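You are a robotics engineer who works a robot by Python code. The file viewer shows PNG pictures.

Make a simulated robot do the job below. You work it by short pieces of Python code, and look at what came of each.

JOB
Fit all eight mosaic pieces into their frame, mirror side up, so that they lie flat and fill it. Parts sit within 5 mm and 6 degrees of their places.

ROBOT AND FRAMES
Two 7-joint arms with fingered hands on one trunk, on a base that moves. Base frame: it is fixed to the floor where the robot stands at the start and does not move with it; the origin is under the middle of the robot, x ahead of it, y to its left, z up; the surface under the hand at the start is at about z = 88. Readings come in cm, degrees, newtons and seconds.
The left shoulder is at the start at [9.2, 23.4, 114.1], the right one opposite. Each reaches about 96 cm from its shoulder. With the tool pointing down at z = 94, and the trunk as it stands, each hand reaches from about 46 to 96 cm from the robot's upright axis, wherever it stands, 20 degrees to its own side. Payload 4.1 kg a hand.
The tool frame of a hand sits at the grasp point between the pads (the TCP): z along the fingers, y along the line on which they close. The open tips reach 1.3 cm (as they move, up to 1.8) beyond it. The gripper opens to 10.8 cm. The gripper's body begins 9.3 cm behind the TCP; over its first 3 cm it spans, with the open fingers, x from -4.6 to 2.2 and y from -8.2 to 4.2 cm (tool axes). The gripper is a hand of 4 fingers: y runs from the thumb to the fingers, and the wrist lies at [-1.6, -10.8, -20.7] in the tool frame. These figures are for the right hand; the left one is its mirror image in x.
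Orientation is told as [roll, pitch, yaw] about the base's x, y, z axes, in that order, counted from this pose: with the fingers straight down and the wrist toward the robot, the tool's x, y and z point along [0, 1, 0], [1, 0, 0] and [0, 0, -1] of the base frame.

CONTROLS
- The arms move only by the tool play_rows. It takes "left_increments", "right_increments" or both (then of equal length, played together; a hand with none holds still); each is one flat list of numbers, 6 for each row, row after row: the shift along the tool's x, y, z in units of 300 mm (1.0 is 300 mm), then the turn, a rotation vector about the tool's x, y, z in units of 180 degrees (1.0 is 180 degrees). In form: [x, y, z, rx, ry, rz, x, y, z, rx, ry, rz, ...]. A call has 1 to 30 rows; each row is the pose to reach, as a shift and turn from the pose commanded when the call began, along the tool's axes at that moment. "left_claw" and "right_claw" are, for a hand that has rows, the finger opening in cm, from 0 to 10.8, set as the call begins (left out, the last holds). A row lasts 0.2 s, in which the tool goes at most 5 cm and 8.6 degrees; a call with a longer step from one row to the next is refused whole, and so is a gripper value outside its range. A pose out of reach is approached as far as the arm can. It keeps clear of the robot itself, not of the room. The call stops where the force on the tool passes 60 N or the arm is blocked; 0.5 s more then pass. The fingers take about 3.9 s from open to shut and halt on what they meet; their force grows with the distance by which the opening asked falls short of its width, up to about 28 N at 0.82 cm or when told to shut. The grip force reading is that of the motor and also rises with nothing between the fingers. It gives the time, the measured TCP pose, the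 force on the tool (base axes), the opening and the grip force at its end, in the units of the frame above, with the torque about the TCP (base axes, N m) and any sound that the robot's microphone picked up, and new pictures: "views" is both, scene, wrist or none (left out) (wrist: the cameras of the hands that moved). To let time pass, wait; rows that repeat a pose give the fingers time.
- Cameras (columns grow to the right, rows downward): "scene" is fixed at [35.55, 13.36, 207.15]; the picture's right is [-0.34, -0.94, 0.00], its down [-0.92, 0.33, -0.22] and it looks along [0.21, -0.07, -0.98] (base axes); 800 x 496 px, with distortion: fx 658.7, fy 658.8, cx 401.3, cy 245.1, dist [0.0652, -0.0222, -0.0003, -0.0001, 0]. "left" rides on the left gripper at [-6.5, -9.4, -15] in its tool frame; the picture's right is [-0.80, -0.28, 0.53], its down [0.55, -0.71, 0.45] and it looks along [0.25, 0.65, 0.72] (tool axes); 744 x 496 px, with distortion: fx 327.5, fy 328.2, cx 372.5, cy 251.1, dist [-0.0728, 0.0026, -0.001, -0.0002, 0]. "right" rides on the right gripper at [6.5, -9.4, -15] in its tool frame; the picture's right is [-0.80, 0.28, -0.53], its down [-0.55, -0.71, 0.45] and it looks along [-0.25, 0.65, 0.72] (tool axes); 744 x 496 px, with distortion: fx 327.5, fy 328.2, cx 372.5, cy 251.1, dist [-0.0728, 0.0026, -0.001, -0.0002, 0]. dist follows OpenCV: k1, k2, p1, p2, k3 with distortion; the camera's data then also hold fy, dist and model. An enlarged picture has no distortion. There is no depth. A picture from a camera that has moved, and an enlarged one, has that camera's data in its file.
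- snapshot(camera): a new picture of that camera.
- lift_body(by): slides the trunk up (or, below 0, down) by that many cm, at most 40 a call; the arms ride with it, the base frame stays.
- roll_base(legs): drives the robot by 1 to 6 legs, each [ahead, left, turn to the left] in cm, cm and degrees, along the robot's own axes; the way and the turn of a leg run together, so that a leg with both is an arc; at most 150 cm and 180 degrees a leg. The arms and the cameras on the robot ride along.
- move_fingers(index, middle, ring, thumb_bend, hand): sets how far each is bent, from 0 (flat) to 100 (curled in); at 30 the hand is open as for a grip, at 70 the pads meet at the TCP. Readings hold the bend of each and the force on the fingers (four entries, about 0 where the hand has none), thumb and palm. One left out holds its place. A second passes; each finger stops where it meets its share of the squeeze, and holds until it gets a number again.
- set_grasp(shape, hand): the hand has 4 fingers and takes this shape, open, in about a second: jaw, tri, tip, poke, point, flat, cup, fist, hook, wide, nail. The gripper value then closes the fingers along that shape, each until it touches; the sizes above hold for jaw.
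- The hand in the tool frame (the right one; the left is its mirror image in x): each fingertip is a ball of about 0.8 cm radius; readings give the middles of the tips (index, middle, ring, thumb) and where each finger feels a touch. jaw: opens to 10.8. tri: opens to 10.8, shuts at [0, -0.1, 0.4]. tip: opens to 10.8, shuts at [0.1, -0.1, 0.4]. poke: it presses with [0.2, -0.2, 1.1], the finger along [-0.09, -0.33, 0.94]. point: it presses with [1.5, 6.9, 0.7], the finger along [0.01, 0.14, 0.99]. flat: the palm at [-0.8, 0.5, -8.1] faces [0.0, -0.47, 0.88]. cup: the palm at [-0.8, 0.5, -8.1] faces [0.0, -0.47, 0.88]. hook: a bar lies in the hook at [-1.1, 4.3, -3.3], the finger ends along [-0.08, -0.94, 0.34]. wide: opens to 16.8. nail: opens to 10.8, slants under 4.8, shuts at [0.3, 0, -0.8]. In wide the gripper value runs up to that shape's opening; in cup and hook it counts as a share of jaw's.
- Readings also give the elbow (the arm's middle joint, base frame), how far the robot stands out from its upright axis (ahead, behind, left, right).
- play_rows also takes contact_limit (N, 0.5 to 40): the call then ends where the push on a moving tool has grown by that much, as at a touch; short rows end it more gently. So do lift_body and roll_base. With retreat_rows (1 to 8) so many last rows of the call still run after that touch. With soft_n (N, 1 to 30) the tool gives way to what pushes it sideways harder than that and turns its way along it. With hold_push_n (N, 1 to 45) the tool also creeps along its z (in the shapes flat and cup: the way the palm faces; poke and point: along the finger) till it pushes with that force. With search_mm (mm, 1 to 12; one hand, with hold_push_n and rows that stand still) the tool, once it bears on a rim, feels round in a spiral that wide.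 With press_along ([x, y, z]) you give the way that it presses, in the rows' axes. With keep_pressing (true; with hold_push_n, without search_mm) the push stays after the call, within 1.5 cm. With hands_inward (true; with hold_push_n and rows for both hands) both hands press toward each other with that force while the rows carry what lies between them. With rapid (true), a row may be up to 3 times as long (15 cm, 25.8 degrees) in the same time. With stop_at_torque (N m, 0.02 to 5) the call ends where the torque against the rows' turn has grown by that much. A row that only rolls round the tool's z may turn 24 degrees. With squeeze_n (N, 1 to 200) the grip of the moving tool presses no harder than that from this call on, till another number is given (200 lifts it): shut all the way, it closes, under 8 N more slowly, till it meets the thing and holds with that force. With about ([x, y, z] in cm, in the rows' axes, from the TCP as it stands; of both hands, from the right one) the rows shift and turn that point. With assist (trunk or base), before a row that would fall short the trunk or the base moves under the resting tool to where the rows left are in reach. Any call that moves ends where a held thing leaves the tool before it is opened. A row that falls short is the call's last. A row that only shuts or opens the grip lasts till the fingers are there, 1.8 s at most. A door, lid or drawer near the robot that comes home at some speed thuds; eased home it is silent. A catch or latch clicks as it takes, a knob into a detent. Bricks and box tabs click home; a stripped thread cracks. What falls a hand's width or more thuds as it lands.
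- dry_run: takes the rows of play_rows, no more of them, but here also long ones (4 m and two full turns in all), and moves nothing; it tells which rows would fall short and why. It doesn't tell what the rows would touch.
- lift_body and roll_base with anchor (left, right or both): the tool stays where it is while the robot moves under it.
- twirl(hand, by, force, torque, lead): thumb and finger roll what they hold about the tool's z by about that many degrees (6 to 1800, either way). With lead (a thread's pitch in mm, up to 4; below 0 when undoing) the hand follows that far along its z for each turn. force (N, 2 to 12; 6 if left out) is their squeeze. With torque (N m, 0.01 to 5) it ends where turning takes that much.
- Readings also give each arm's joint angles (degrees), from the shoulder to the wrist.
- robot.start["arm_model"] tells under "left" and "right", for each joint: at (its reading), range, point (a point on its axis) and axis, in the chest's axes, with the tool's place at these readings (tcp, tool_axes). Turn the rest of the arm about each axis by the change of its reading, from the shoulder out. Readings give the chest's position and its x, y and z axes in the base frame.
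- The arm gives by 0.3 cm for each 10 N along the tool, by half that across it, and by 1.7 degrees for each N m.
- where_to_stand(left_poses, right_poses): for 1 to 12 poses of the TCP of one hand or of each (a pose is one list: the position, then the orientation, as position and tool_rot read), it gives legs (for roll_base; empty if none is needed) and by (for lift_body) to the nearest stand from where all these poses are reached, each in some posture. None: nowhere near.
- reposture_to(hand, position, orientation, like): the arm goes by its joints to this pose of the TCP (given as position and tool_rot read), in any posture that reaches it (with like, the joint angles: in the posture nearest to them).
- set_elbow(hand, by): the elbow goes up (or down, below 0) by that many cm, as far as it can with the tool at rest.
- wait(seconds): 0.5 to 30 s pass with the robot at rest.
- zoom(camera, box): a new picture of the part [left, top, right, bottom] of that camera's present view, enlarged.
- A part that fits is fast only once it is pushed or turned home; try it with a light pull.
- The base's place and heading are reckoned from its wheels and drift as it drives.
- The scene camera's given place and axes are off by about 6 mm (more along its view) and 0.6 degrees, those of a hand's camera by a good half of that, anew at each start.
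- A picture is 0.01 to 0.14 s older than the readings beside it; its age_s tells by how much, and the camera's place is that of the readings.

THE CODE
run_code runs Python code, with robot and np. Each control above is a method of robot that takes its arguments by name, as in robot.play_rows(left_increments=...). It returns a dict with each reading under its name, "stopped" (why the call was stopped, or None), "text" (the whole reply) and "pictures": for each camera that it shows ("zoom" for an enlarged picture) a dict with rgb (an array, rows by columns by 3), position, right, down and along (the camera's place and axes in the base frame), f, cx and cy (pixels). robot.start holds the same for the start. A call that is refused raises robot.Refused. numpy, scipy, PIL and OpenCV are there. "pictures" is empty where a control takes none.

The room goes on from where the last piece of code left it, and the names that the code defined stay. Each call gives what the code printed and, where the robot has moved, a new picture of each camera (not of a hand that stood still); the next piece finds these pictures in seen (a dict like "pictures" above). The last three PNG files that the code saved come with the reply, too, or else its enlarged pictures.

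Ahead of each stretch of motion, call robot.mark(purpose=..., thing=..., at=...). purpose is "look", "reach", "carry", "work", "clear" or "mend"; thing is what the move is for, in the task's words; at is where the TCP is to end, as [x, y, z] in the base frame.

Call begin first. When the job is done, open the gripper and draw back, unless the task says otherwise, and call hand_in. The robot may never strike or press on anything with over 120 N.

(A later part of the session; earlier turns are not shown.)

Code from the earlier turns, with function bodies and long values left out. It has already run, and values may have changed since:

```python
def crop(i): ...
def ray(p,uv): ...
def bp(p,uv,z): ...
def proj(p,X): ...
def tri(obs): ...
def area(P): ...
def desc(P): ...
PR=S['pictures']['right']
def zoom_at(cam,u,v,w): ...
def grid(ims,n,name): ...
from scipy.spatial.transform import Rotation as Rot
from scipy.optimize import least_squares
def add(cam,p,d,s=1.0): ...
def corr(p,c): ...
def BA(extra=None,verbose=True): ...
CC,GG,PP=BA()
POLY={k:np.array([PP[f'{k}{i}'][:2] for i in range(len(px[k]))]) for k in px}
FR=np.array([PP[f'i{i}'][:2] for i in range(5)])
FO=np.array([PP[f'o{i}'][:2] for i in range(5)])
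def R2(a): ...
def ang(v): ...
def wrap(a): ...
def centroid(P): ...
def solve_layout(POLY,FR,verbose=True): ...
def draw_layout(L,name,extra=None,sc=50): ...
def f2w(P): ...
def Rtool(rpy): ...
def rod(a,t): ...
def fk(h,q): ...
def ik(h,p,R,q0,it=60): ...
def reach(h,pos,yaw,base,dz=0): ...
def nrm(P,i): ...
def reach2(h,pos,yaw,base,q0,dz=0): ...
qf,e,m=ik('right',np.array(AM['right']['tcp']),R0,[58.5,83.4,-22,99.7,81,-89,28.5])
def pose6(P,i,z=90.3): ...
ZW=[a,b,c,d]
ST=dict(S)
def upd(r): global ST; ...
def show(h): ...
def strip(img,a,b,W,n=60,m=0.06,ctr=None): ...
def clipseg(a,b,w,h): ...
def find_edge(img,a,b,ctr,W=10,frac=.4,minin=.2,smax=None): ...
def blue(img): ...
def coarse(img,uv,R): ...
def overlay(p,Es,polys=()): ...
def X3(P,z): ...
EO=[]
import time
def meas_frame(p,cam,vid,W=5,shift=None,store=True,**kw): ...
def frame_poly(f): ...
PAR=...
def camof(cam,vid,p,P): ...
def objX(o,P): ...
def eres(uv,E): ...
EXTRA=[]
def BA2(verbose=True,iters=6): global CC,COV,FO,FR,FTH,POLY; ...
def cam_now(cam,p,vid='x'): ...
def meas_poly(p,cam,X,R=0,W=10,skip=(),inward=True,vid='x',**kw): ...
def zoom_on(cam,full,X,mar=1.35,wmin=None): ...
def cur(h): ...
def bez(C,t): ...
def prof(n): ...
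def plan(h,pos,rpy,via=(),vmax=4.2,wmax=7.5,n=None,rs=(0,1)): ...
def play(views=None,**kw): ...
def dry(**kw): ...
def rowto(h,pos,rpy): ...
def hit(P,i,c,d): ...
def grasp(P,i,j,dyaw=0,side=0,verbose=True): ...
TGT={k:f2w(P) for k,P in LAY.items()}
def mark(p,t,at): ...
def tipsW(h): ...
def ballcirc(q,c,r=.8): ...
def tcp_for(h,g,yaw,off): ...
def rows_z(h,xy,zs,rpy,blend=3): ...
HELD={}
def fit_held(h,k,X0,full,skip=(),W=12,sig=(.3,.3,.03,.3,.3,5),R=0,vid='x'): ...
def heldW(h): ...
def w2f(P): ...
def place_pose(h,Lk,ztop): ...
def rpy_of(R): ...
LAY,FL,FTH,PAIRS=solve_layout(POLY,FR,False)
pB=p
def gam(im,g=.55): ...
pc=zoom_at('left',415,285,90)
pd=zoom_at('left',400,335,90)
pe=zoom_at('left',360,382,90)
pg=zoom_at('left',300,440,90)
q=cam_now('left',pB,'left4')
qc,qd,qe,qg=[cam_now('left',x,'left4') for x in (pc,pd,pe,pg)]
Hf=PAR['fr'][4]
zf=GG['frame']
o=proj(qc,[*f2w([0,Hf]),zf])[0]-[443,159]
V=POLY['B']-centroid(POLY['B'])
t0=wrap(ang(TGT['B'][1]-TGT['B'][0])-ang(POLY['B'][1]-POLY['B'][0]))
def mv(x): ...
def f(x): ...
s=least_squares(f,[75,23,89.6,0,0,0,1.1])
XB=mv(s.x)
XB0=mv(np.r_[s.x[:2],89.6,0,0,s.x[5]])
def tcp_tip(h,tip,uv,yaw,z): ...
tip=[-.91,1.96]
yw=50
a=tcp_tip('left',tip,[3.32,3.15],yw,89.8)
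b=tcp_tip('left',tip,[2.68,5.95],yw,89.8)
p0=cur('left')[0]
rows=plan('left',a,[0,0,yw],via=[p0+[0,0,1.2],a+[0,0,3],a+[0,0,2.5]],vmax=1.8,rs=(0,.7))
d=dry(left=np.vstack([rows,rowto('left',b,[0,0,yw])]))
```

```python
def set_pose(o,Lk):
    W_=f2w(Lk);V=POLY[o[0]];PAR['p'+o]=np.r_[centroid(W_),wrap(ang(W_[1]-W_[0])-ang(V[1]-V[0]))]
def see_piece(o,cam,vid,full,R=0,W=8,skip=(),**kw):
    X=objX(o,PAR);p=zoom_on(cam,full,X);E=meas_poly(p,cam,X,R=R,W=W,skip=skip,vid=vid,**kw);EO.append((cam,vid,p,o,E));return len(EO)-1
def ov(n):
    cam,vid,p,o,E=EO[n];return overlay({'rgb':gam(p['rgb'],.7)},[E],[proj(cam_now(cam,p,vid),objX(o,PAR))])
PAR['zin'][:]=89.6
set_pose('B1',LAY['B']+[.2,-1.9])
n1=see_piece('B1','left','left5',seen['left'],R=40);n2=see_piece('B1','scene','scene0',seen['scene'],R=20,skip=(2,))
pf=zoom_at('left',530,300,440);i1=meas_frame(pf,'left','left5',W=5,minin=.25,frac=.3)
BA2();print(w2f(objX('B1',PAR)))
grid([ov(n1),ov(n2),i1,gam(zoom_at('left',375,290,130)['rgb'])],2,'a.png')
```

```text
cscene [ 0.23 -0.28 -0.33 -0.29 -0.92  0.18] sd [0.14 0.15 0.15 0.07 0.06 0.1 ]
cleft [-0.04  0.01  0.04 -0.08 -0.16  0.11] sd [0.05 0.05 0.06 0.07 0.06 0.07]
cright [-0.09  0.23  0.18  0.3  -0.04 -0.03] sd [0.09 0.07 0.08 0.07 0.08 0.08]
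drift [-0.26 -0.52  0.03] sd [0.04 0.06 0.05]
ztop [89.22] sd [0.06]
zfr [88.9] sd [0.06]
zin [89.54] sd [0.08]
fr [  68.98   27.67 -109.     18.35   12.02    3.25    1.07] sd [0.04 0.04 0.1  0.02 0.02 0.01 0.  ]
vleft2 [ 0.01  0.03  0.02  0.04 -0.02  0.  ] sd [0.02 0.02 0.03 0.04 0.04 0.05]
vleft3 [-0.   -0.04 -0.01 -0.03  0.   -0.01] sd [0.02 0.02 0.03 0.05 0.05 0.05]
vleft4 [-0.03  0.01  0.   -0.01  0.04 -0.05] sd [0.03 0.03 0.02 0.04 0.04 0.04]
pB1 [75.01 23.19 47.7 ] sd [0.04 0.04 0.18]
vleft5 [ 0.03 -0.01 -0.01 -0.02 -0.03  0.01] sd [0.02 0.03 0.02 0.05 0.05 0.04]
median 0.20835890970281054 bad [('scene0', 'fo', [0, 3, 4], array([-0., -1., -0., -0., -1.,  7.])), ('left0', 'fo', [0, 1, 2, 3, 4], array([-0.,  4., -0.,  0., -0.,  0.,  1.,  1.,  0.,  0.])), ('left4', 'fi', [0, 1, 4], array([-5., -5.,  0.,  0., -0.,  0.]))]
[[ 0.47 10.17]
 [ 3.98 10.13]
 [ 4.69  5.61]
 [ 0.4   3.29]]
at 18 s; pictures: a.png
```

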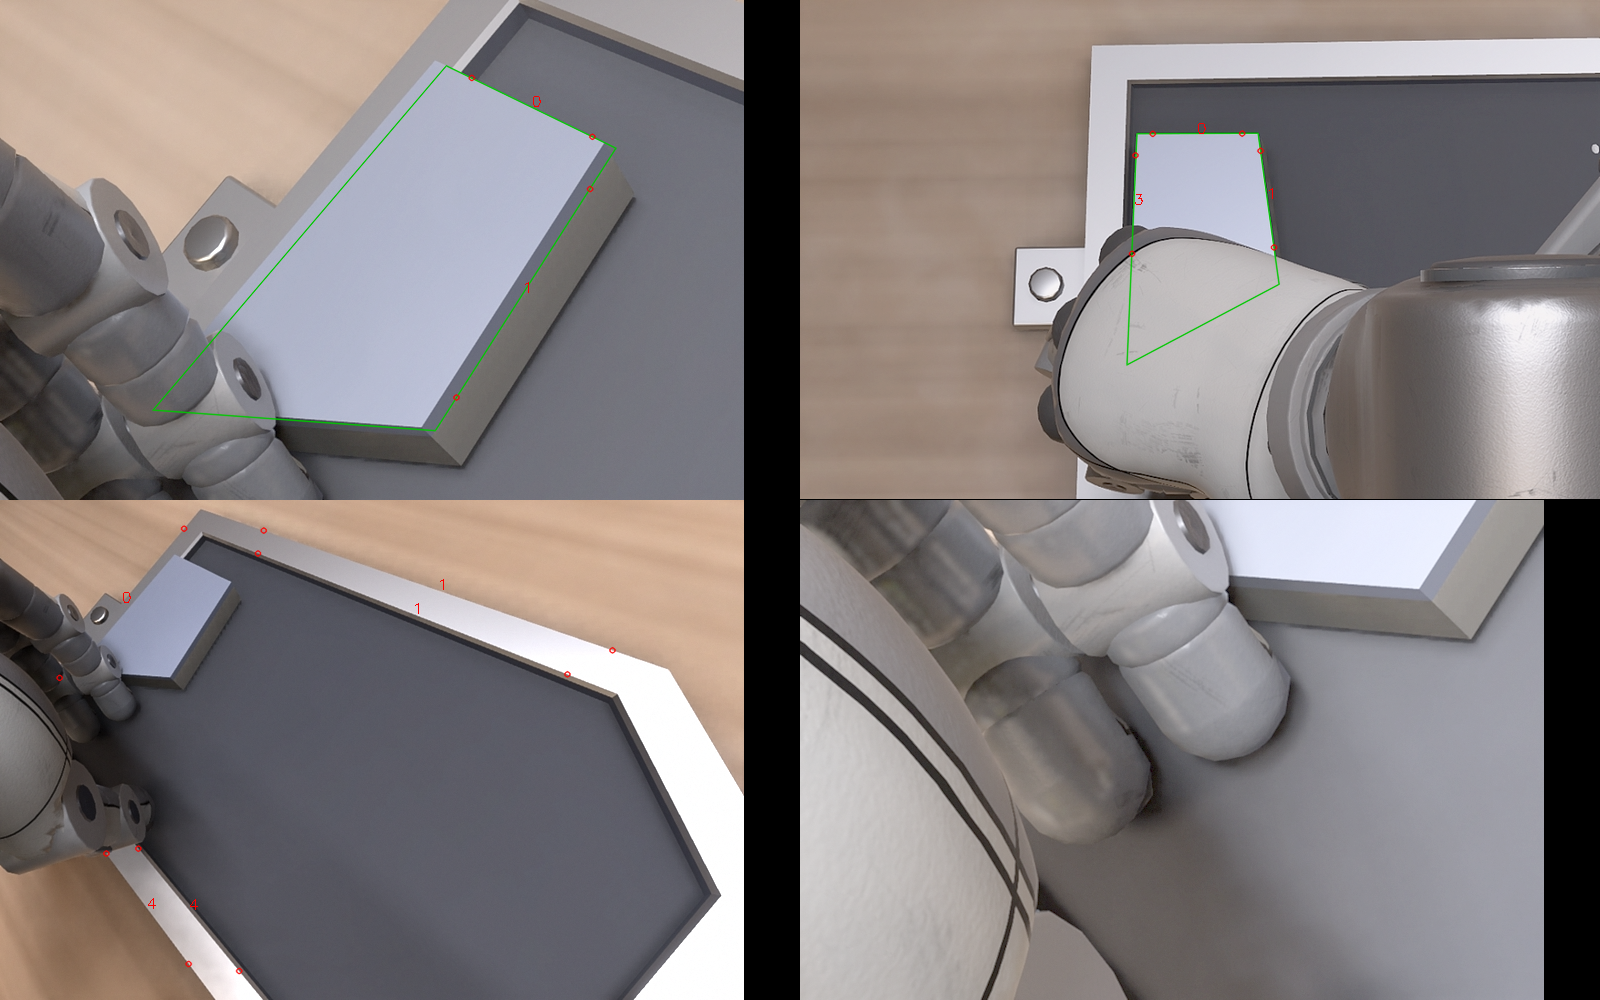

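```python
cam,vid,p,o,E=EO[n1];EO[n1]=(cam,vid,p,o,meas_poly(p,cam,objX(o,PAR)+[0,0,.1],W=12,vid=vid));BA2(False);print(GG,w2f(objX('B1',PAR)))
def line_rows(h,dw,n):
    p0,Ra=cur(h);return np.array([np.r_[np.array(dw)*(i+1)/n@Ra/30,0,0,0] for i in range(n)])
def fv(du,dv,dz=0): return np.r_[R2(FTH)@[du,dv],dz]
r=play(left=line_rows('left',fv(-.6,2.25,0),11),contact_limit=3,views='both')
set_pose('B2',LAY['B']+[-.08,.08])
n1=see_piece('B2','left','left6',r['pictures']['left'],W=16);n2=see_piece('B2','scene','scene0',r['pictures']['scene'],W=10,skip=(2,))
grid([ov(n1),ov(n2)],2,'a.png')
```

```text
{'card0': np.float64(95.42314455216409), 'card1': np.float64(95.61060448087954), 'frame': np.float64(88.87612471577289), 'lime': np.float64(90.46233217780129), 'mat': np.float64(88.69403544935126), 'top': np.float64(89.2233083833592), 'table': np.float64(88.0233083833592), 'in': np.float64(89.78941394885916)} [[ 0.52 10.08]
 [ 4.03 10.04]
 [ 4.74  5.52]
 [ 0.44  3.2 ]]
STOPPED: stopped in row 11 (left hand): the force on the tool changed by as much as was asked; the commanded pose now lies on the row's line, as far along as the tool got
left t 20.5 pos [70.86, 22.28, 89.95] rot [0.0, 0.2, 50.0] F [-1.6, -1.3, 3.2] gap 2.89 grip 0.0 ff [2.9, 0.0, 0.1, 0.0, 0.2, 0.0]
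  tips [[-1.05, 2.17, 0.43], [0.95, 2.21, 0.28], [2.64, -0.66, -6.0], [0.14, -2.2, 0.31]] q [93.7, 48.8, -96.8, 111.7, 75.4, -99.3, 150.5] elbow [57.57, 47.76, 120.95]
left_touch [[-1.45, 3.2, -0.12], None, None, [-0.24, -2.61, 1.34]]
at 20 s; pictures: scene, left, a.png
```

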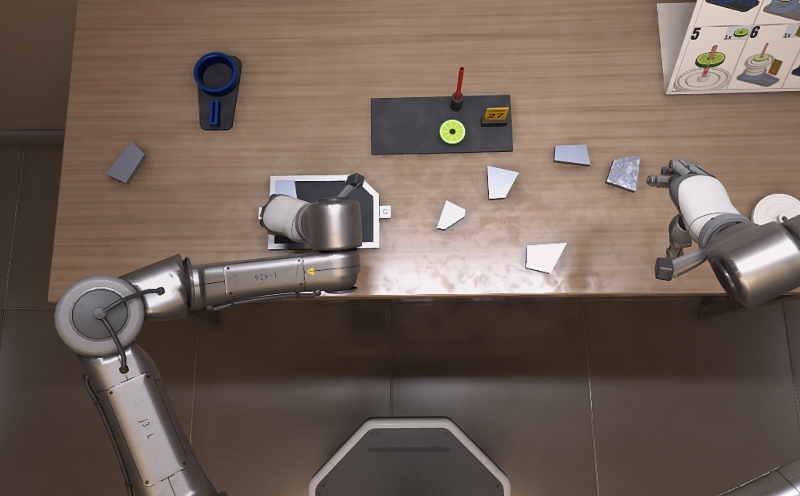

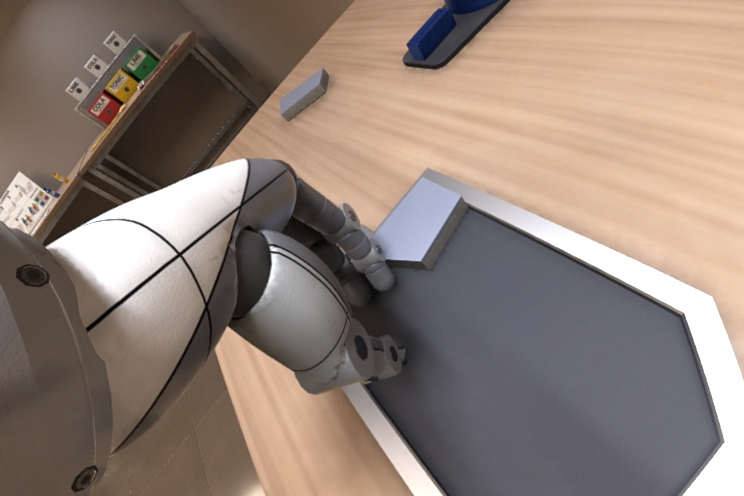

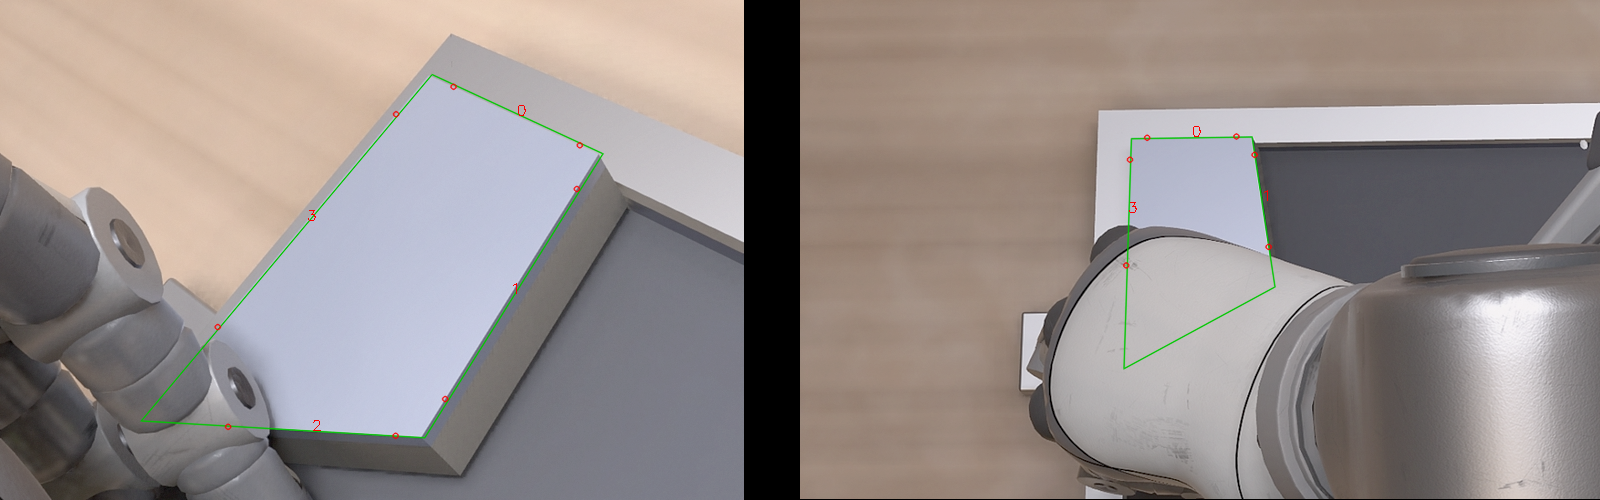

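```python
pf=zoom_at('left',530,300,440);i1=meas_frame(pf,'left','left6',W=5,minin=.25,frac=.3)
import inspect
BA2();print(w2f(objX('B2',PAR)))
# floor height from B's bottom corner and outer wall
qq=cam_now('left',EO[n1][2],'left6');X=objX('B2',PAR)
for d in (1.1,1.2,1.3): print(d,proj(qq,X[2]-[0,0,d]))
qq=cam_now('right',ZW[2],'right0')
for z in (88.9,88.6,88.5,88.0): print(z,proj(qq,[*FO[3],z]),proj(qq,[*FO[2],z]))
```

```text
cscene [ 0.19 -0.17 -0.34 -0.25 -0.89  0.28] sd [0.14 0.15 0.14 0.07 0.06 0.09]
cleft [-0.01  0.06  0.    0.02 -0.14  0.17] sd [0.05 0.05 0.05 0.06 0.05 0.07]
cright [-0.14  0.29  0.1   0.25  0.02  0.05] sd [0.09 0.06 0.08 0.06 0.07 0.07]
drift [-0.27 -0.5   0.03] sd [0.04 0.06 0.04]
ztop [89.22] sd [0.06]
zfr [88.87] sd [0.06]
zin [89.8] sd [0.06]
fr [  68.98   27.68 -109.1    18.36   12.03    3.25    1.07] sd [0.04 0.04 0.09 0.02 0.02 0.01 0.  ]
vleft3 [ 0.   -0.03 -0.01 -0.03 -0.   -0.01] sd [0.02 0.02 0.03 0.05 0.05 0.05]
vleft4 [-0.04  0.02 -0.01 -0.02  0.04 -0.02] sd [0.02 0.02 0.02 0.04 0.04 0.03]
pB1 [74.89 23.17 47.69] sd [0.04 0.04 0.14]
vleft5 [ 0.02 -0.01 -0.02 -0.01 -0.02  0.  ] sd [0.02 0.02 0.02 0.04 0.04 0.04]
pB2 [76.78 22.93 48.41] sd [0.04 0.04 0.14]
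vleft6 [ 0.01 -0.02  0.01  0.   -0.01 -0.03] sd [0.02 0.02 0.02 0.04 0.04 0.04]
median 0.18689811700532089 bad [('scene0', 'fo', [0, 3, 4], array([-0., -1., -0., -0., -1.,  7.])), ('left0', 'fo', [0, 1, 2, 3, 4], array([-0.,  4., -0., -0., -0.,  0.,  1.,  1.,  0.,  0.])), ('left4', 'fi', [0, 1, 4], array([-6., -5.,  0.,  0., -0.,  1.])), ('left6', 'fo', [0, 1, 4], array([-4., -5., -0.,  0., -0.,  0.]))]
[[ 0.1  11.92]
 [ 3.61 11.92]
 [ 4.38  7.41]
 [ 0.11  5.03]]
1.1 [[455.28 471.06]]
1.2 [[458.25 474.02]]
1.3 [[461.21 476.96]]
88.9 [[  3.48 345.92]] [[142.26 201.6 ]]
88.6 [[  9.96 358.86]] [[147.43 214.45]]
88.5 [[ 12.11 363.14]] [[149.14 218.7 ]]
88.0 [[ 22.68 384.24]] [[157.57 239.7 ]]
at 20 s; pictures: 089_zoom.png
```

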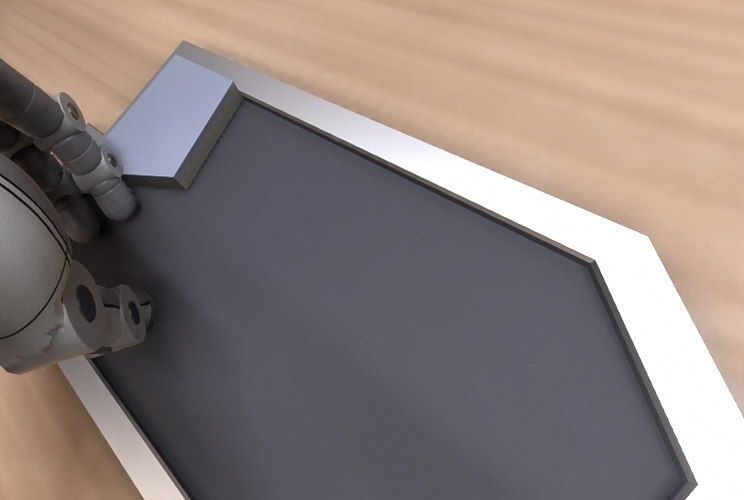

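```python
EXTRA[:]=[(lambda P:(P['ztop']-89.38)/.05,['ztop'],None),(lambda P:(P['zin']-P['ztop']-.6)/.03,['zin','ztop'],None)];BA2(False);print({k:round(GG[k],2) for k in ('top','frame','in')},CC)
LAY,FL,FTH,PAIRS=solve_layout(POLY,FR,True);TGT={k:f2w(P) for k,P in LAY.items()}
def chest(): return np.array(ST['chest position']),np.array(ST['chest axes']).T
def ikw(h,pos,R,q0,steps=8):
    c,Rc=chest();P0,Ra,_,_=fk(h,q0);p=Rc.T@(np.array(pos)-c);Rb=Rc.T@R;rv=Rot.from_matrix(Ra.T@Rb).as_rotvec();q=q0
    for s in np.linspace(0,1,steps+1)[1:]: q,e,m=ik(h,P0+(p-P0)*s,Ra@Rot.from_rotvec(rv*s).as_matrix(),q,10 if s<1 else 40)
    return q,e,m
qa=np.array(ST['right_joint angles']);qb,e,m=ikw('right',[60,-29,108],Rtool([0,0,-18]),qf);print(qb,e,m)
c,Rc=chest()
for s in np.linspace(0,1,9):
    P,R_,pts,_=fk('right',qa+(qb-qa)*s);print(c+Rc@P,(Rc@R_)[:,2],c+Rc@pts[3],c+Rc@pts[5])
print('sheet',tri([(cam_now('scene',seen['scene']),(665,92)),(cam_now('right',PR,'right0'),(382,335))]),bp(cam_now('scene',seen['scene']),[(665,92),(799,90),(657,3)],88.2))
gA,yA,wA=grasp(POLY['A'],3,1);p0=cur('left')[0]
rowsL=plan('left',[*gA,96],[0,0,yA],via=[p0+fv(.3,-.8,8),[*gA,100]]);dry(left=rowsL);print(len(rowsL))
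```

```text
{'top': np.float64(89.38), 'frame': np.float64(89.03), 'in': np.float64(89.97)} {'scene': array([ 0.2 , -0.2 , -0.48, -0.25, -0.89,  0.29]), 'left': array([-0.1 , -0.  , -0.11,  0.02, -0.14,  0.17]), 'right': array([-0.07,  0.22, -0.02,  0.25,  0.02,  0.05])}
('B', 1, 'A', 3) [0.11 0.1 ]
('B', 2, 'G', 0) [0.11 0.11]
('B', 0, 'fr', 2) [0.21 0.21]
('B', 3, 'fr', 3) [0.21 0.21]
('A', 1, 'D', 3) [0.11 0.1 ]
('A', 2, 'E', 0) [0.1 0.1]
('A', 3, 'G', 1) [0.1 0.1]
('A', 0, 'fr', 2) [0.21 0.2 ]
('D', 1, 'C', 0) [0.11 0.1 ]
('D', 1, 'F', 3) [0.11 0.1 ]
('D', 2, 'E', 0) [0.1 0.1]
('D', 0, 'fr', 2) [0.2 0.2]
('C', 4, 'F', 0) [0.1 0.1]
('C', 1, 'fr', 2) [0.21 0.21]
('C', 2, 'fr', 1) [0.21 0.2 ]
('C', 3, 'fr', 0) [0.2  0.21]
('F', 2, 'H', 1) [0.1 0.1]
('F', 3, 'E', 1) [0.1 0.1]
('F', 1, 'fr', 0) [0.21 0.2 ]
('H', 0, 'E', 1) [0.1 0.1]
('H', 2, 'fr', 0) [0.21 0.21]
('H', 3, 'fr', 4) [0.2 0.2]
('E', 3, 'G', 1) [0.1 0.1]
('E', 2, 'fr', 4) [0.2 0.2]
('G', 2, 'fr', 4) [0.21 0.21]
('G', 3, 'fr', 3) [0.2 0.2]
gap [0.1  0.21]
[ 86.2   75.7  -70.58 105.13  75.68 -69.08  52.14] 1.7769322408557838e-15 38.87113030409729
[ 46.01 -29.88 112.56] [ 0.  0. -1.] [  7.98 -38.37 117.32] [ 35.17 -27.92 133.22]
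[ 50.08 -17.03 118.35] [ 0.19  0.6  -0.78] [  9.18 -38.2  117.75] [ 35.58 -26.49 134.12]
[ 51.85  -9.37 128.98] [ 0.26  0.95 -0.17] [ 10.36 -37.98 118.25] [ 36.38 -25.86 135.1 ]
[ 54.42  -9.87 139.69] [0.37 0.79 0.49] [ 11.5  -37.72 118.84] [ 37.76 -25.87 135.85]
[ 59.24 -16.72 144.78] [0.61 0.22 0.76] [ 12.6  -37.41 119.5 ] [ 39.73 -26.3  136.06]
[ 64.74 -25.1  141.44] [ 0.83 -0.35  0.44] [ 13.65 -37.05 120.23] [ 42.15 -26.87 135.5 ]
[ 67.78 -30.6  131.25] [ 0.79 -0.57 -0.23] [ 14.64 -36.65 121.04] [ 44.77 -27.32 134.05]
[ 66.21 -31.58 118.64] [ 0.45 -0.39 -0.8 ] [ 15.57 -36.21 121.92] [ 47.23 -27.46 131.73]
[ 60. -29. 108.] [ 0. -0. -1.] [ 16.42 -35.73 122.86] [ 49.21 -27.19 128.7 ]
sheet (array([ 72.31, -52.7 ,  86.87]), [np.float64(0.1435184850899634), np.float64(0.14351848508996892)]) [[ 71.94 -52.14  88.2 ]
 [ 63.52 -75.4   88.2 ]
 [ 89.72 -58.32  88.2 ]]
fingers at 3.74 of 7.65, thumb at 3.32 of 6.47, width 3.91 yaw 37.4 [93.01 49.01]
dry: every row is in reach
left fingertips at the last pose, as now bent (base frame): [[95.5, 49.6, 95.6], [94.4, 51.2, 95.6], [90.9, 50.8, 102.0], [91.3, 47.8, 95.7]]
12
at 20 s; pictures: scene
```

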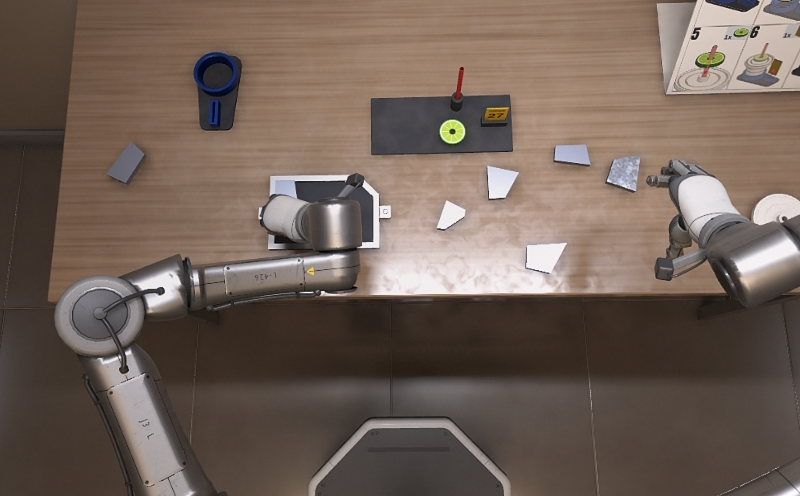

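```python
mark('clear','mosaic piece',[*gA,96])
r=play(left=rowsL,left_claw=6.2)
gF,yF,wF=grasp(POLY['F'],0,2)
mark('reach','mosaic piece',[*gF,89.3])
try:
    r=upd(robot.reposture_to(hand='right',position=[61,-29,107],orientation=[0,0,float(yF)],like=[float(x) for x in qb]));show('right')
except robot.Refused as e: print('refused',e)
```

```text
left t 24.0 pos [93.27, 49.15, 95.94] rot [0.1, 0.0, 37.4] F [0.1, -1.0, -0.6] gap 6.26 grip 0.0 ff [0.1, 0.0, 0.1, 0.0, 0.0, 0.1]
  tips [[-0.97, 3.84, 0.37], [0.88, 3.89, 0.36], [2.64, -0.66, -6.0], [0.35, -3.93, 0.3]] q [89.2, 68.6, -98.5, 79.7, 67.8, -71.3, 93.4] elbow [53.71, 60.69, 121.76]
fingers at 3.00 of 5.62, thumb at 3.21 of 6.69, width 3.44 yaw -18.1 [ 66.21 -30.5 ]
right t 28.9 pos [61.17, -29.0, 106.84] rot [0.0, 0.0, -18.1] F [-1.0, 0.3, 0.0] gap 10.78 grip 0.0 ff [0.0, 0.0, 0.0, 0.0, 0.1, 0.1]
  tips [[0.96, 6.06, 0.4], [-1.01, 6.18, 0.38], [-2.77, 6.17, 0.01], [-0.7, -6.13, 0.3]] q [83.5, 74.4, -67.7, 104.8, 73.8, -70.1, 52.4] elbow [17.01, -35.58, 121.7]
at 29 s; pictures: scene, right, left
```

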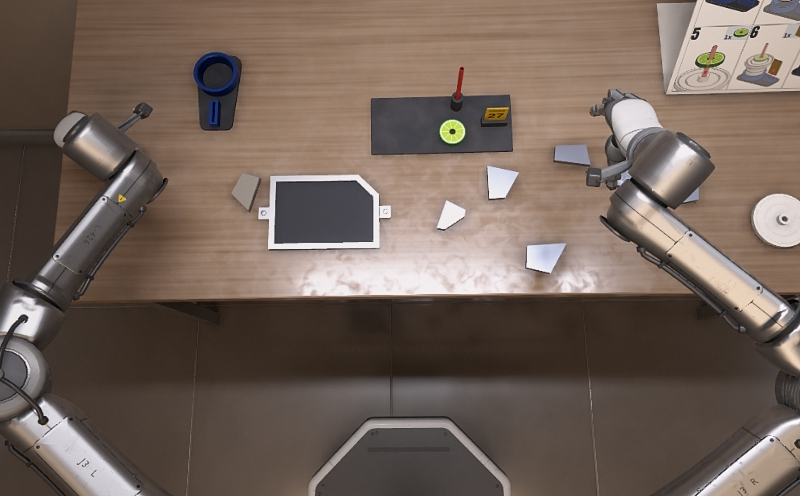

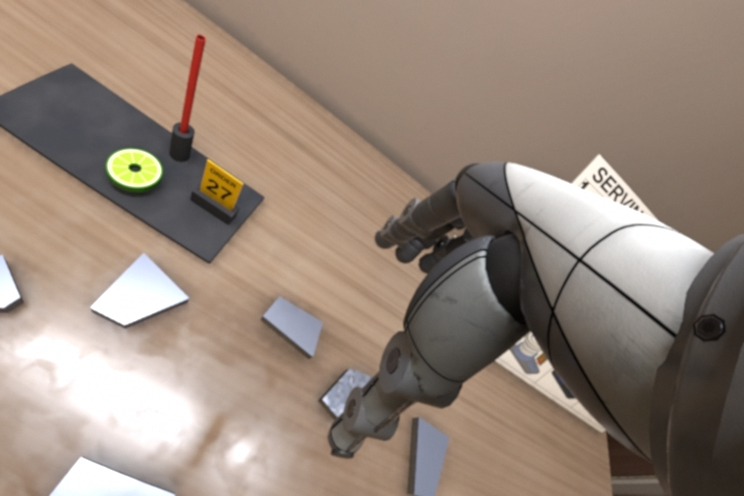

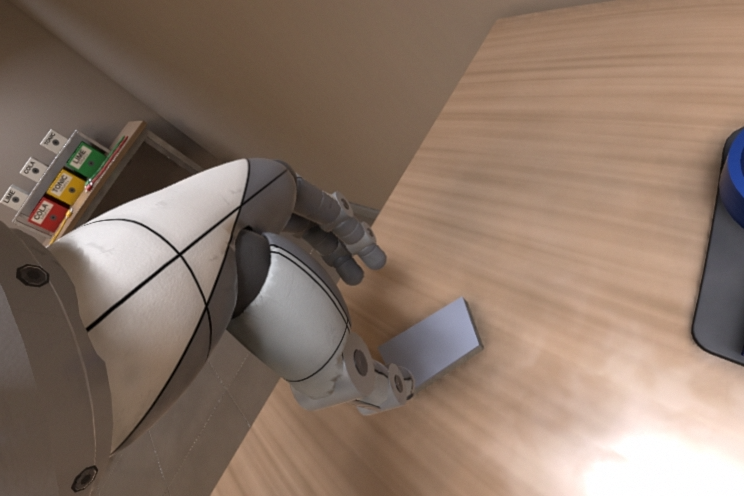

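```python
pBb=zoom_at('scene',248,192,100)
p=zoom_on('scene',seen['scene'],X3(FO,GG['frame']),1.15);meas_frame(p,'scene','scene0',minin=.3)
ns=[see_piece(k,'right','right2',seen['right'],R=30,W=10) for k in 'DFH']+[see_piece('A','left','left7',seen['left'],W=14,skip=(2,))]
BA2()
grid([gam(pBb['rgb'],.7)]+[ov(n) for n in ns[1:]],2,'a.png')
```

```text
cscene [ 0.   -0.11 -0.33 -0.22 -0.8   0.27] sd [0.12 0.14 0.11 0.06 0.06 0.06]
cleft [-0.09  0.03 -0.08  0.03 -0.15  0.13] sd [0.04 0.04 0.05 0.05 0.05 0.05]
cright [-0.1   0.17 -0.05  0.23  0.05 -0.01] sd [0.07 0.05 0.06 0.05 0.06 0.05]
drift [-0.25 -0.53  0.05] sd [0.04 0.05 0.04]
ztop [89.38] sd [0.05]
zfr [89.02] sd [0.05]
zin [89.97] sd [0.05]
fr [  68.96   27.63 -109.07   18.32   12.01    3.24    1.07] sd [0.03 0.03 0.06 0.02 0.01 0.01 0.  ]
pB1 [74.86 23.13 47.69] sd [0.03 0.03 0.14]
vleft5 [ 0.02 -0.02 -0.01 -0.01 -0.03 -0.  ] sd [0.02 0.02 0.02 0.04 0.04 0.04]
pB2 [76.74 22.89 48.4 ] sd [0.03 0.03 0.14]
vleft6 [ 0.02 -0.03  0.02  0.   -0.02 -0.04] sd [0.02 0.02 0.02 0.04 0.04 0.04]
vright2 [-0.03  0.02  0.05 -0.01  0.03  0.01] sd [0.03 0.03 0.02 0.04 0.04 0.03]
vleft7 [ 0.03  0.03  0.01  0.04 -0.03 -0.01] sd [0.03 0.03 0.03 0.05 0.05 0.05]
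median 0.2133418137777952 bad [('scene0', 'fo', [0, 3, 4], array([ 0., -1., -0., -0., -1.,  7.])), ('left0', 'fo', [0, 1, 2, 3, 4], array([-0.,  4., -0.,  0., -0.,  0.,  1.,  1.,  0.,  0.])), ('scene0', 'fo', [0, 2, 3, 4], array([ 4., -1., -0., -0., -0., -0., -0., -0.])), ('left4', 'fi', [0, 1, 4], array([-5., -5.,  0.,  0., -0.,  0.])), ('left6', 'fo', [0, 1, 4], array([-4., -4., -0.,  0., -0., -0.]))]
at 29 s; pictures: a.png
```

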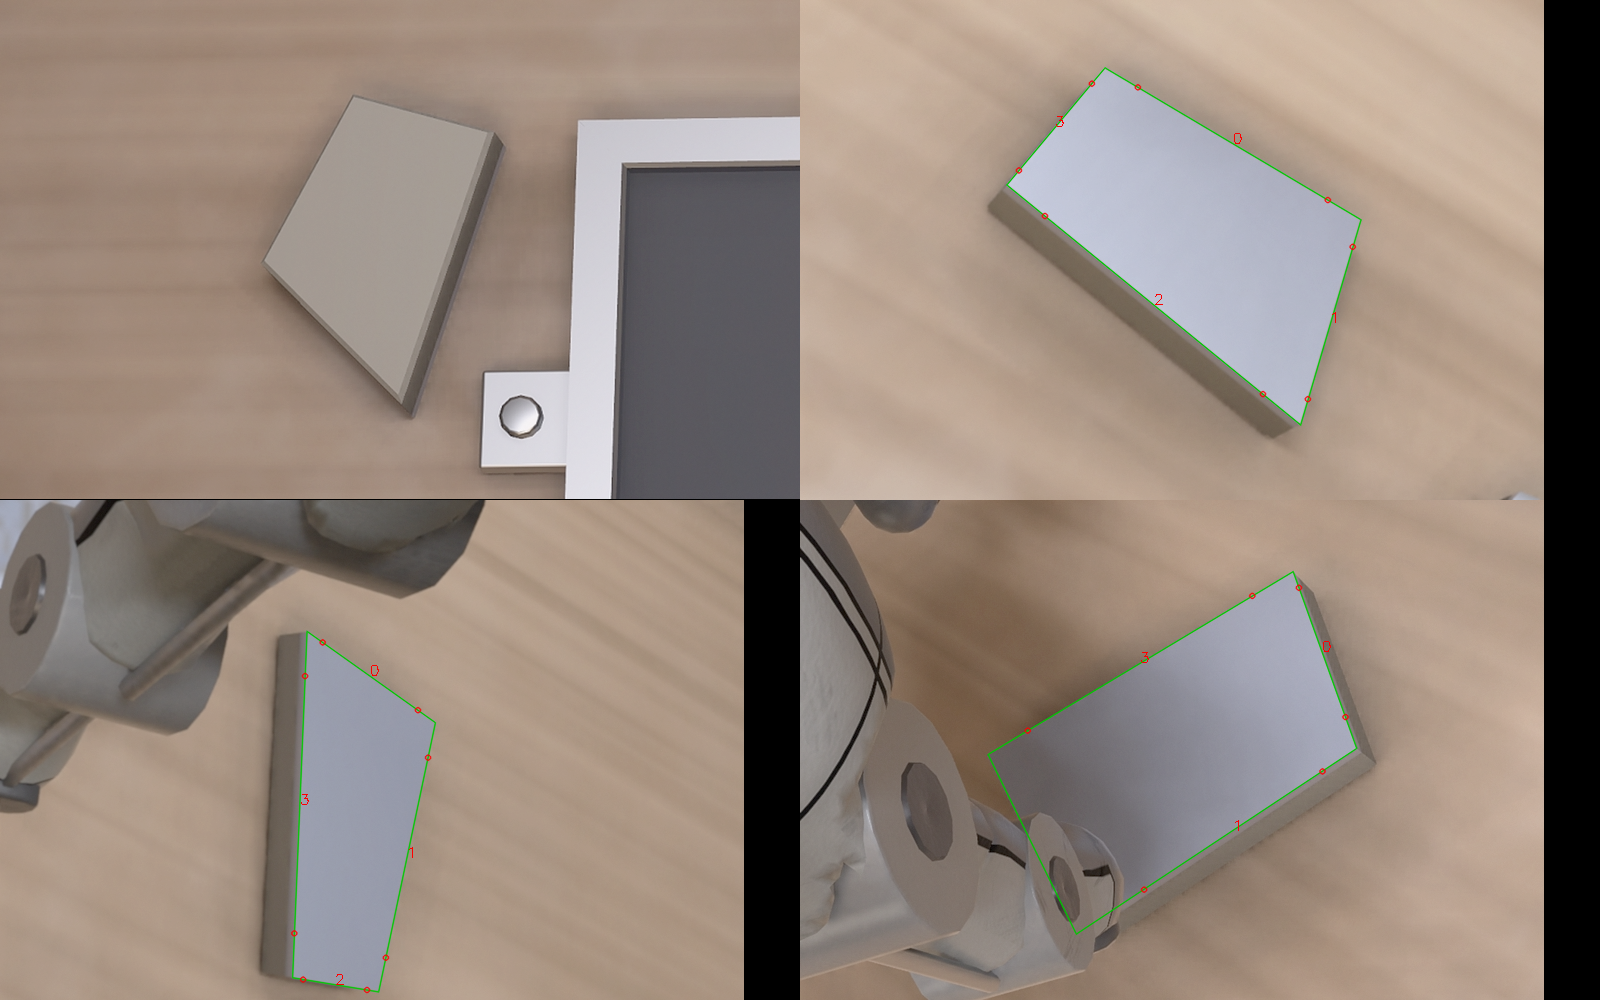

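```python
gF,yF,wF=grasp(POLY['F'],0,2);xy=tcp_for('right',gF,yF,[-.12,-.1])
upd(robot.set_grasp(shape='tri',hand='right'))
r=play(right=plan('right',[*xy,92.3],[0,0,yF],via=[[*xy,99]],vmax=2.2),right_claw=5.0,views='wrist')
n=see_piece('F','right','right3',r['pictures']['right'],W=14,skip=(1,));i1=ov(n);BA2(False);print(GG['top'],CC['right'],PAR['vright3'])
gF,yF,wF=grasp(POLY['F'],0,2)
grid([i1,ov(n)],2,'a.png')
```

```text
fingers at 3.00 of 5.62, thumb at 3.21 of 6.69, width 3.44 yaw -18.0 [ 66.23 -30.48]
right t 32.4 pos [66.36, -30.48, 92.38] rot [0.0, 0.0, -18.1] F [0.9, -0.3, -0.2] gap 4.97 grip 0.0 ff [0.0, 0.0, 0.0, 0.0, 0.1, 0.1]
  tips [[0.89, 3.33, 0.36], [-0.97, 3.17, 0.4], [-2.74, -0.71, -5.88], [-0.29, -3.31, 0.32]] q [72.3, 64.8, -72.4, 94.9, 61.1, -58.1, 54.2] elbow [21.27, -34.83, 114.3]
89.38069828753183 [-0.08  0.16 -0.04  0.22  0.03 -0.02] [ 0.01 -0.02  0.01 -0.02 -0.01  0.  ]
fingers at 3.00 of 5.62, thumb at 3.21 of 6.69, width 3.44 yaw -18.0 [ 66.24 -30.48]
at 32 s; pictures: scene, right, a.png
```

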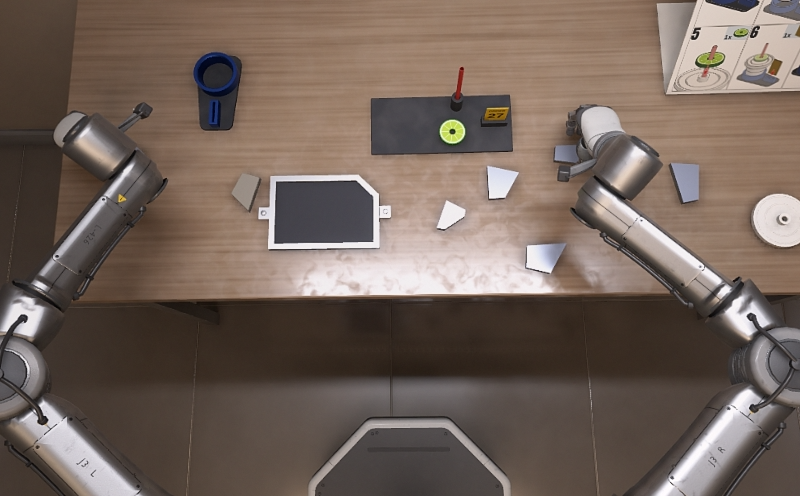

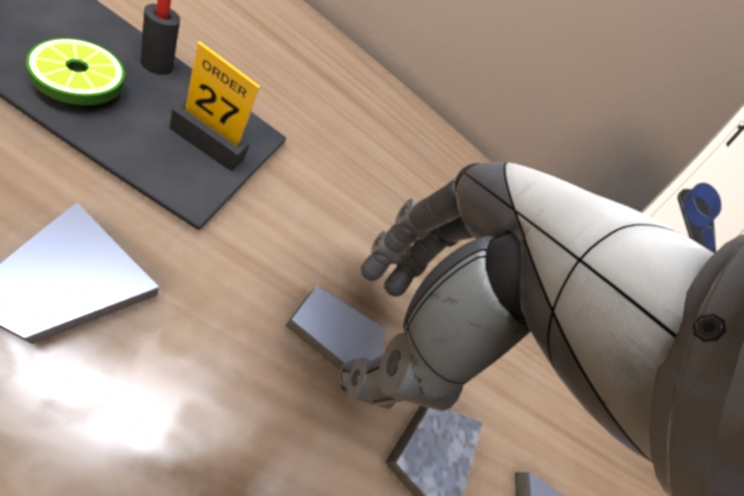

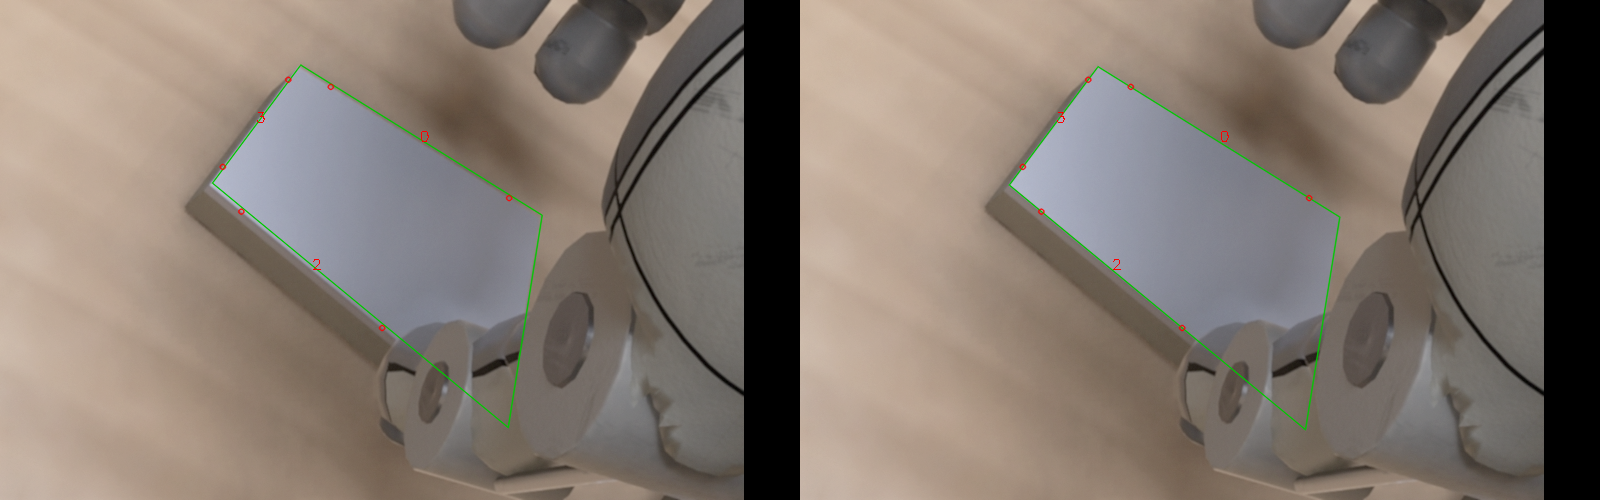

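```python
xy=tcp_for('right',gF,yF,[-.12,-.1])
r=play(right=rows_z('right',xy,[91.9,91.4,90.9,90.4,89.95,89.65,89.45,89.33],[0,0,yF]),contact_limit=3)
r=play(right=np.zeros((1,6)),right_claw=0,squeeze_n=8,views='wrist')
ims=[fit_held('right','F',objX('F',PAR),r['pictures']['right'],skip=(1,),W=16)]
mark('carry','mosaic piece',[*centroid(TGT['F']),90])
r=play(right=line_rows('right',[0,0,1],2),views='wrist');fullR=r['pictures']['right']
for i in range(3):
    ims.append(fit_held('right','F',heldW('right'),fullR,skip=(1,),W=16,sig=(.2,.2,.1,2,2,3)));time.sleep(.7)
grid(ims,2,'a.png')
```

```text
right t 34.5 pos [66.24, -30.34, 89.41] rot [0.0, 0.0, -18.1] F [0.0, -0.8, 0.8] gap 4.97 grip 0.0 ff [0.3, 0.2, 0.1, 0.1, 0.1, 0.1]
  tips [[0.89, 3.33, 0.36], [-0.97, 3.17, 0.4], [-2.74, -0.71, -5.88], [-0.29, -3.31, 0.32]] q [69.6, 63.6, -73.6, 94.3, 57.7, -55.4, 55.9] elbow [21.3, -35.18, 112.93]
right t 36.2 pos [66.25, -30.32, 89.42] rot [0.0, 0.0, -18.1] F [0.3, -0.3, 0.0] gap 3.18 grip 8.3 ff [3.9, 3.4, 0.0, 0.0, 6.7, 0.0]
  tips [[0.89, 2.24, 0.46], [-0.96, 2.17, 0.41], [-2.63, -0.72, -6.42], [-0.12, -2.49, 0.23]] q [69.6, 63.6, -73.6, 94.3, 57.7, -55.4, 55.9] elbow [21.3, -35.18, 112.93]
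right_touch [[1.09, 1.69, 0.54], [-0.97, 1.74, 0.39], None, [-0.38, -1.79, 0.29]]
held F change [-0.03  0.03 -0.02  0.1   0.35  0.58] res [-0.83 -0.36 -0.5  -0.38  0.    0.14] z [89.35 89.35 89.38 89.37]
right t 37.1 pos [66.33, -30.25, 90.21] rot [0.0, 0.0, -18.1] F [0.2, 0.0, -0.9] gap 3.03 grip 8.0 ff [3.6, 3.3, 0.0, 0.1, 6.7, 0.0]
  tips [[0.89, 2.24, 0.46], [-0.96, 2.17, 0.41], [-2.75, -0.44, -7.08], [-0.12, -2.49, 0.23]] q [70.3, 63.9, -73.2, 94.5, 58.7, -56.2, 55.4] elbow [21.53, -34.76, 113.38]
right_touch [[0.86, 1.59, 0.39], [-0.99, 1.68, 0.35], None, [-0.31, -1.8, 0.4]]
held F change [-0.05 -0.17  0.02 -1.14 -0.74  0.44] res [-0.01  0.08  0.03  0.02  0.04 -0.09] z [90.15 90.24 90.2  90.11]
held F change [-0.   -0.    0.   -0.19  0.04 -0.09] res [ 0.01 -0.01 -0.03  0.04  0.03 -0.03] z [90.14 90.25 90.21 90.1 ]
held F change [-0.   -0.   -0.   -0.02 -0.07 -0.05] res [-0.09  0.08  0.12 -0.12 -0.03  0.04] z [90.14 90.25 90.21 90.1 ]
at 37 s; pictures: scene, right, a.png
```

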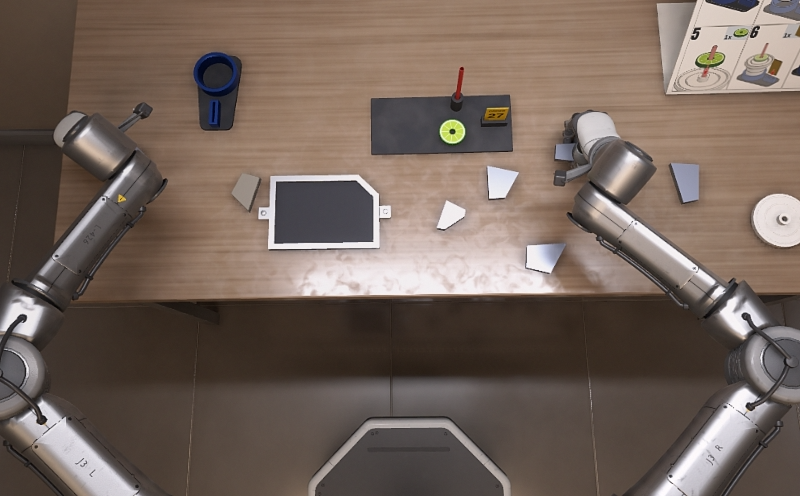

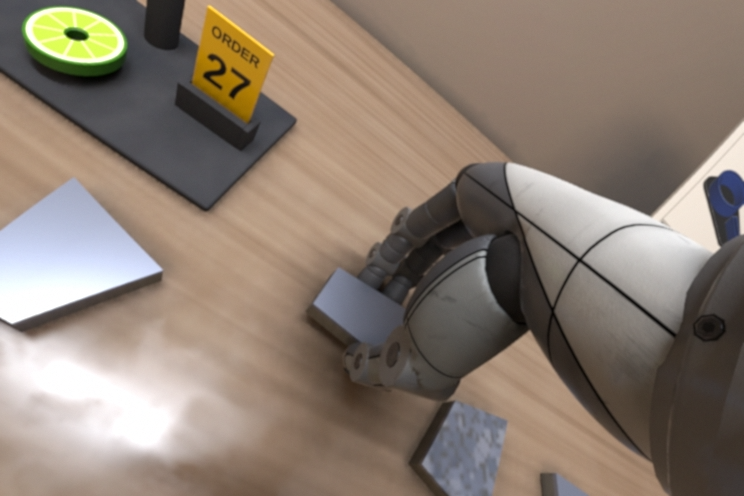

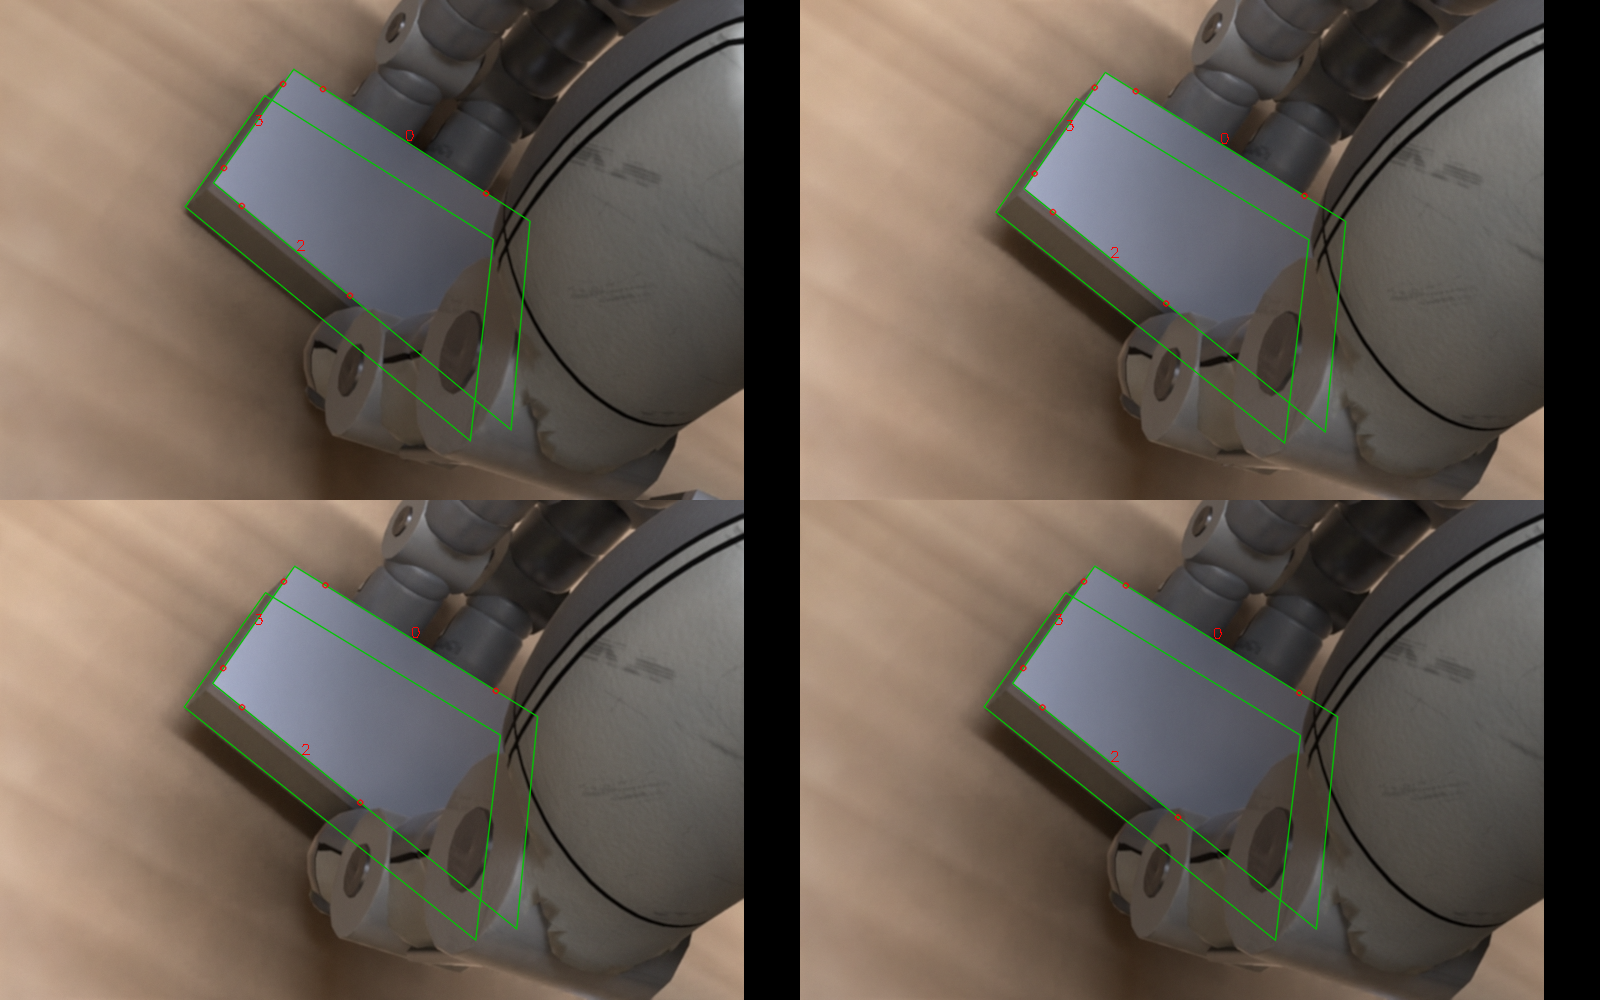

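```python
def held_report(h,full,skip,W=20):
    old=HELD[h][1].copy();im=fit_held(h,HELD[h][0],heldW(h),full,skip=skip,W=W,sig=(.3,.3,.1,2,2,3));print('  in-tool shift',HELD[h][1].mean(0)-old.mean(0),'t',ST['time']);return im
r=upd(robot.wait(seconds=.5));show('right');print(r.get('right_touch'))
grid([held_report('right',seen['right'],(1,))],1,'a.png')
```

```text
right t 37.6 pos [66.28, -30.32, 90.26] rot [0.0, 0.0, -18.1] F [-0.2, 0.1, -0.1] gap 2.98 grip 7.9 ff [3.5, 3.4, 0.0, 0.0, 6.8, 0.1]
  tips [[0.89, 2.24, 0.46], [-0.96, 2.17, 0.41], [-2.75, -0.44, -7.08], [-0.12, -2.49, 0.23]] q [70.3, 64.0, -73.2, 94.7, 58.6, -56.2, 55.5] elbow [21.21, -34.83, 113.42]
[[0.9, 1.57, 0.42], [-1.05, 1.69, 0.46], None, [-0.28, -1.8, 0.33]]
held F change [ 0.16  0.08  0.01 -0.16 -0.48  0.1 ] res [ 0.06 -0.01 -0.02  0.05  0.01 -0.  ] z [90.22 90.33 90.25 90.15]
  in-tool shift [ 0.12  0.12 -0.01] t 37.6
at 38 s; pictures: scene, a.png
```

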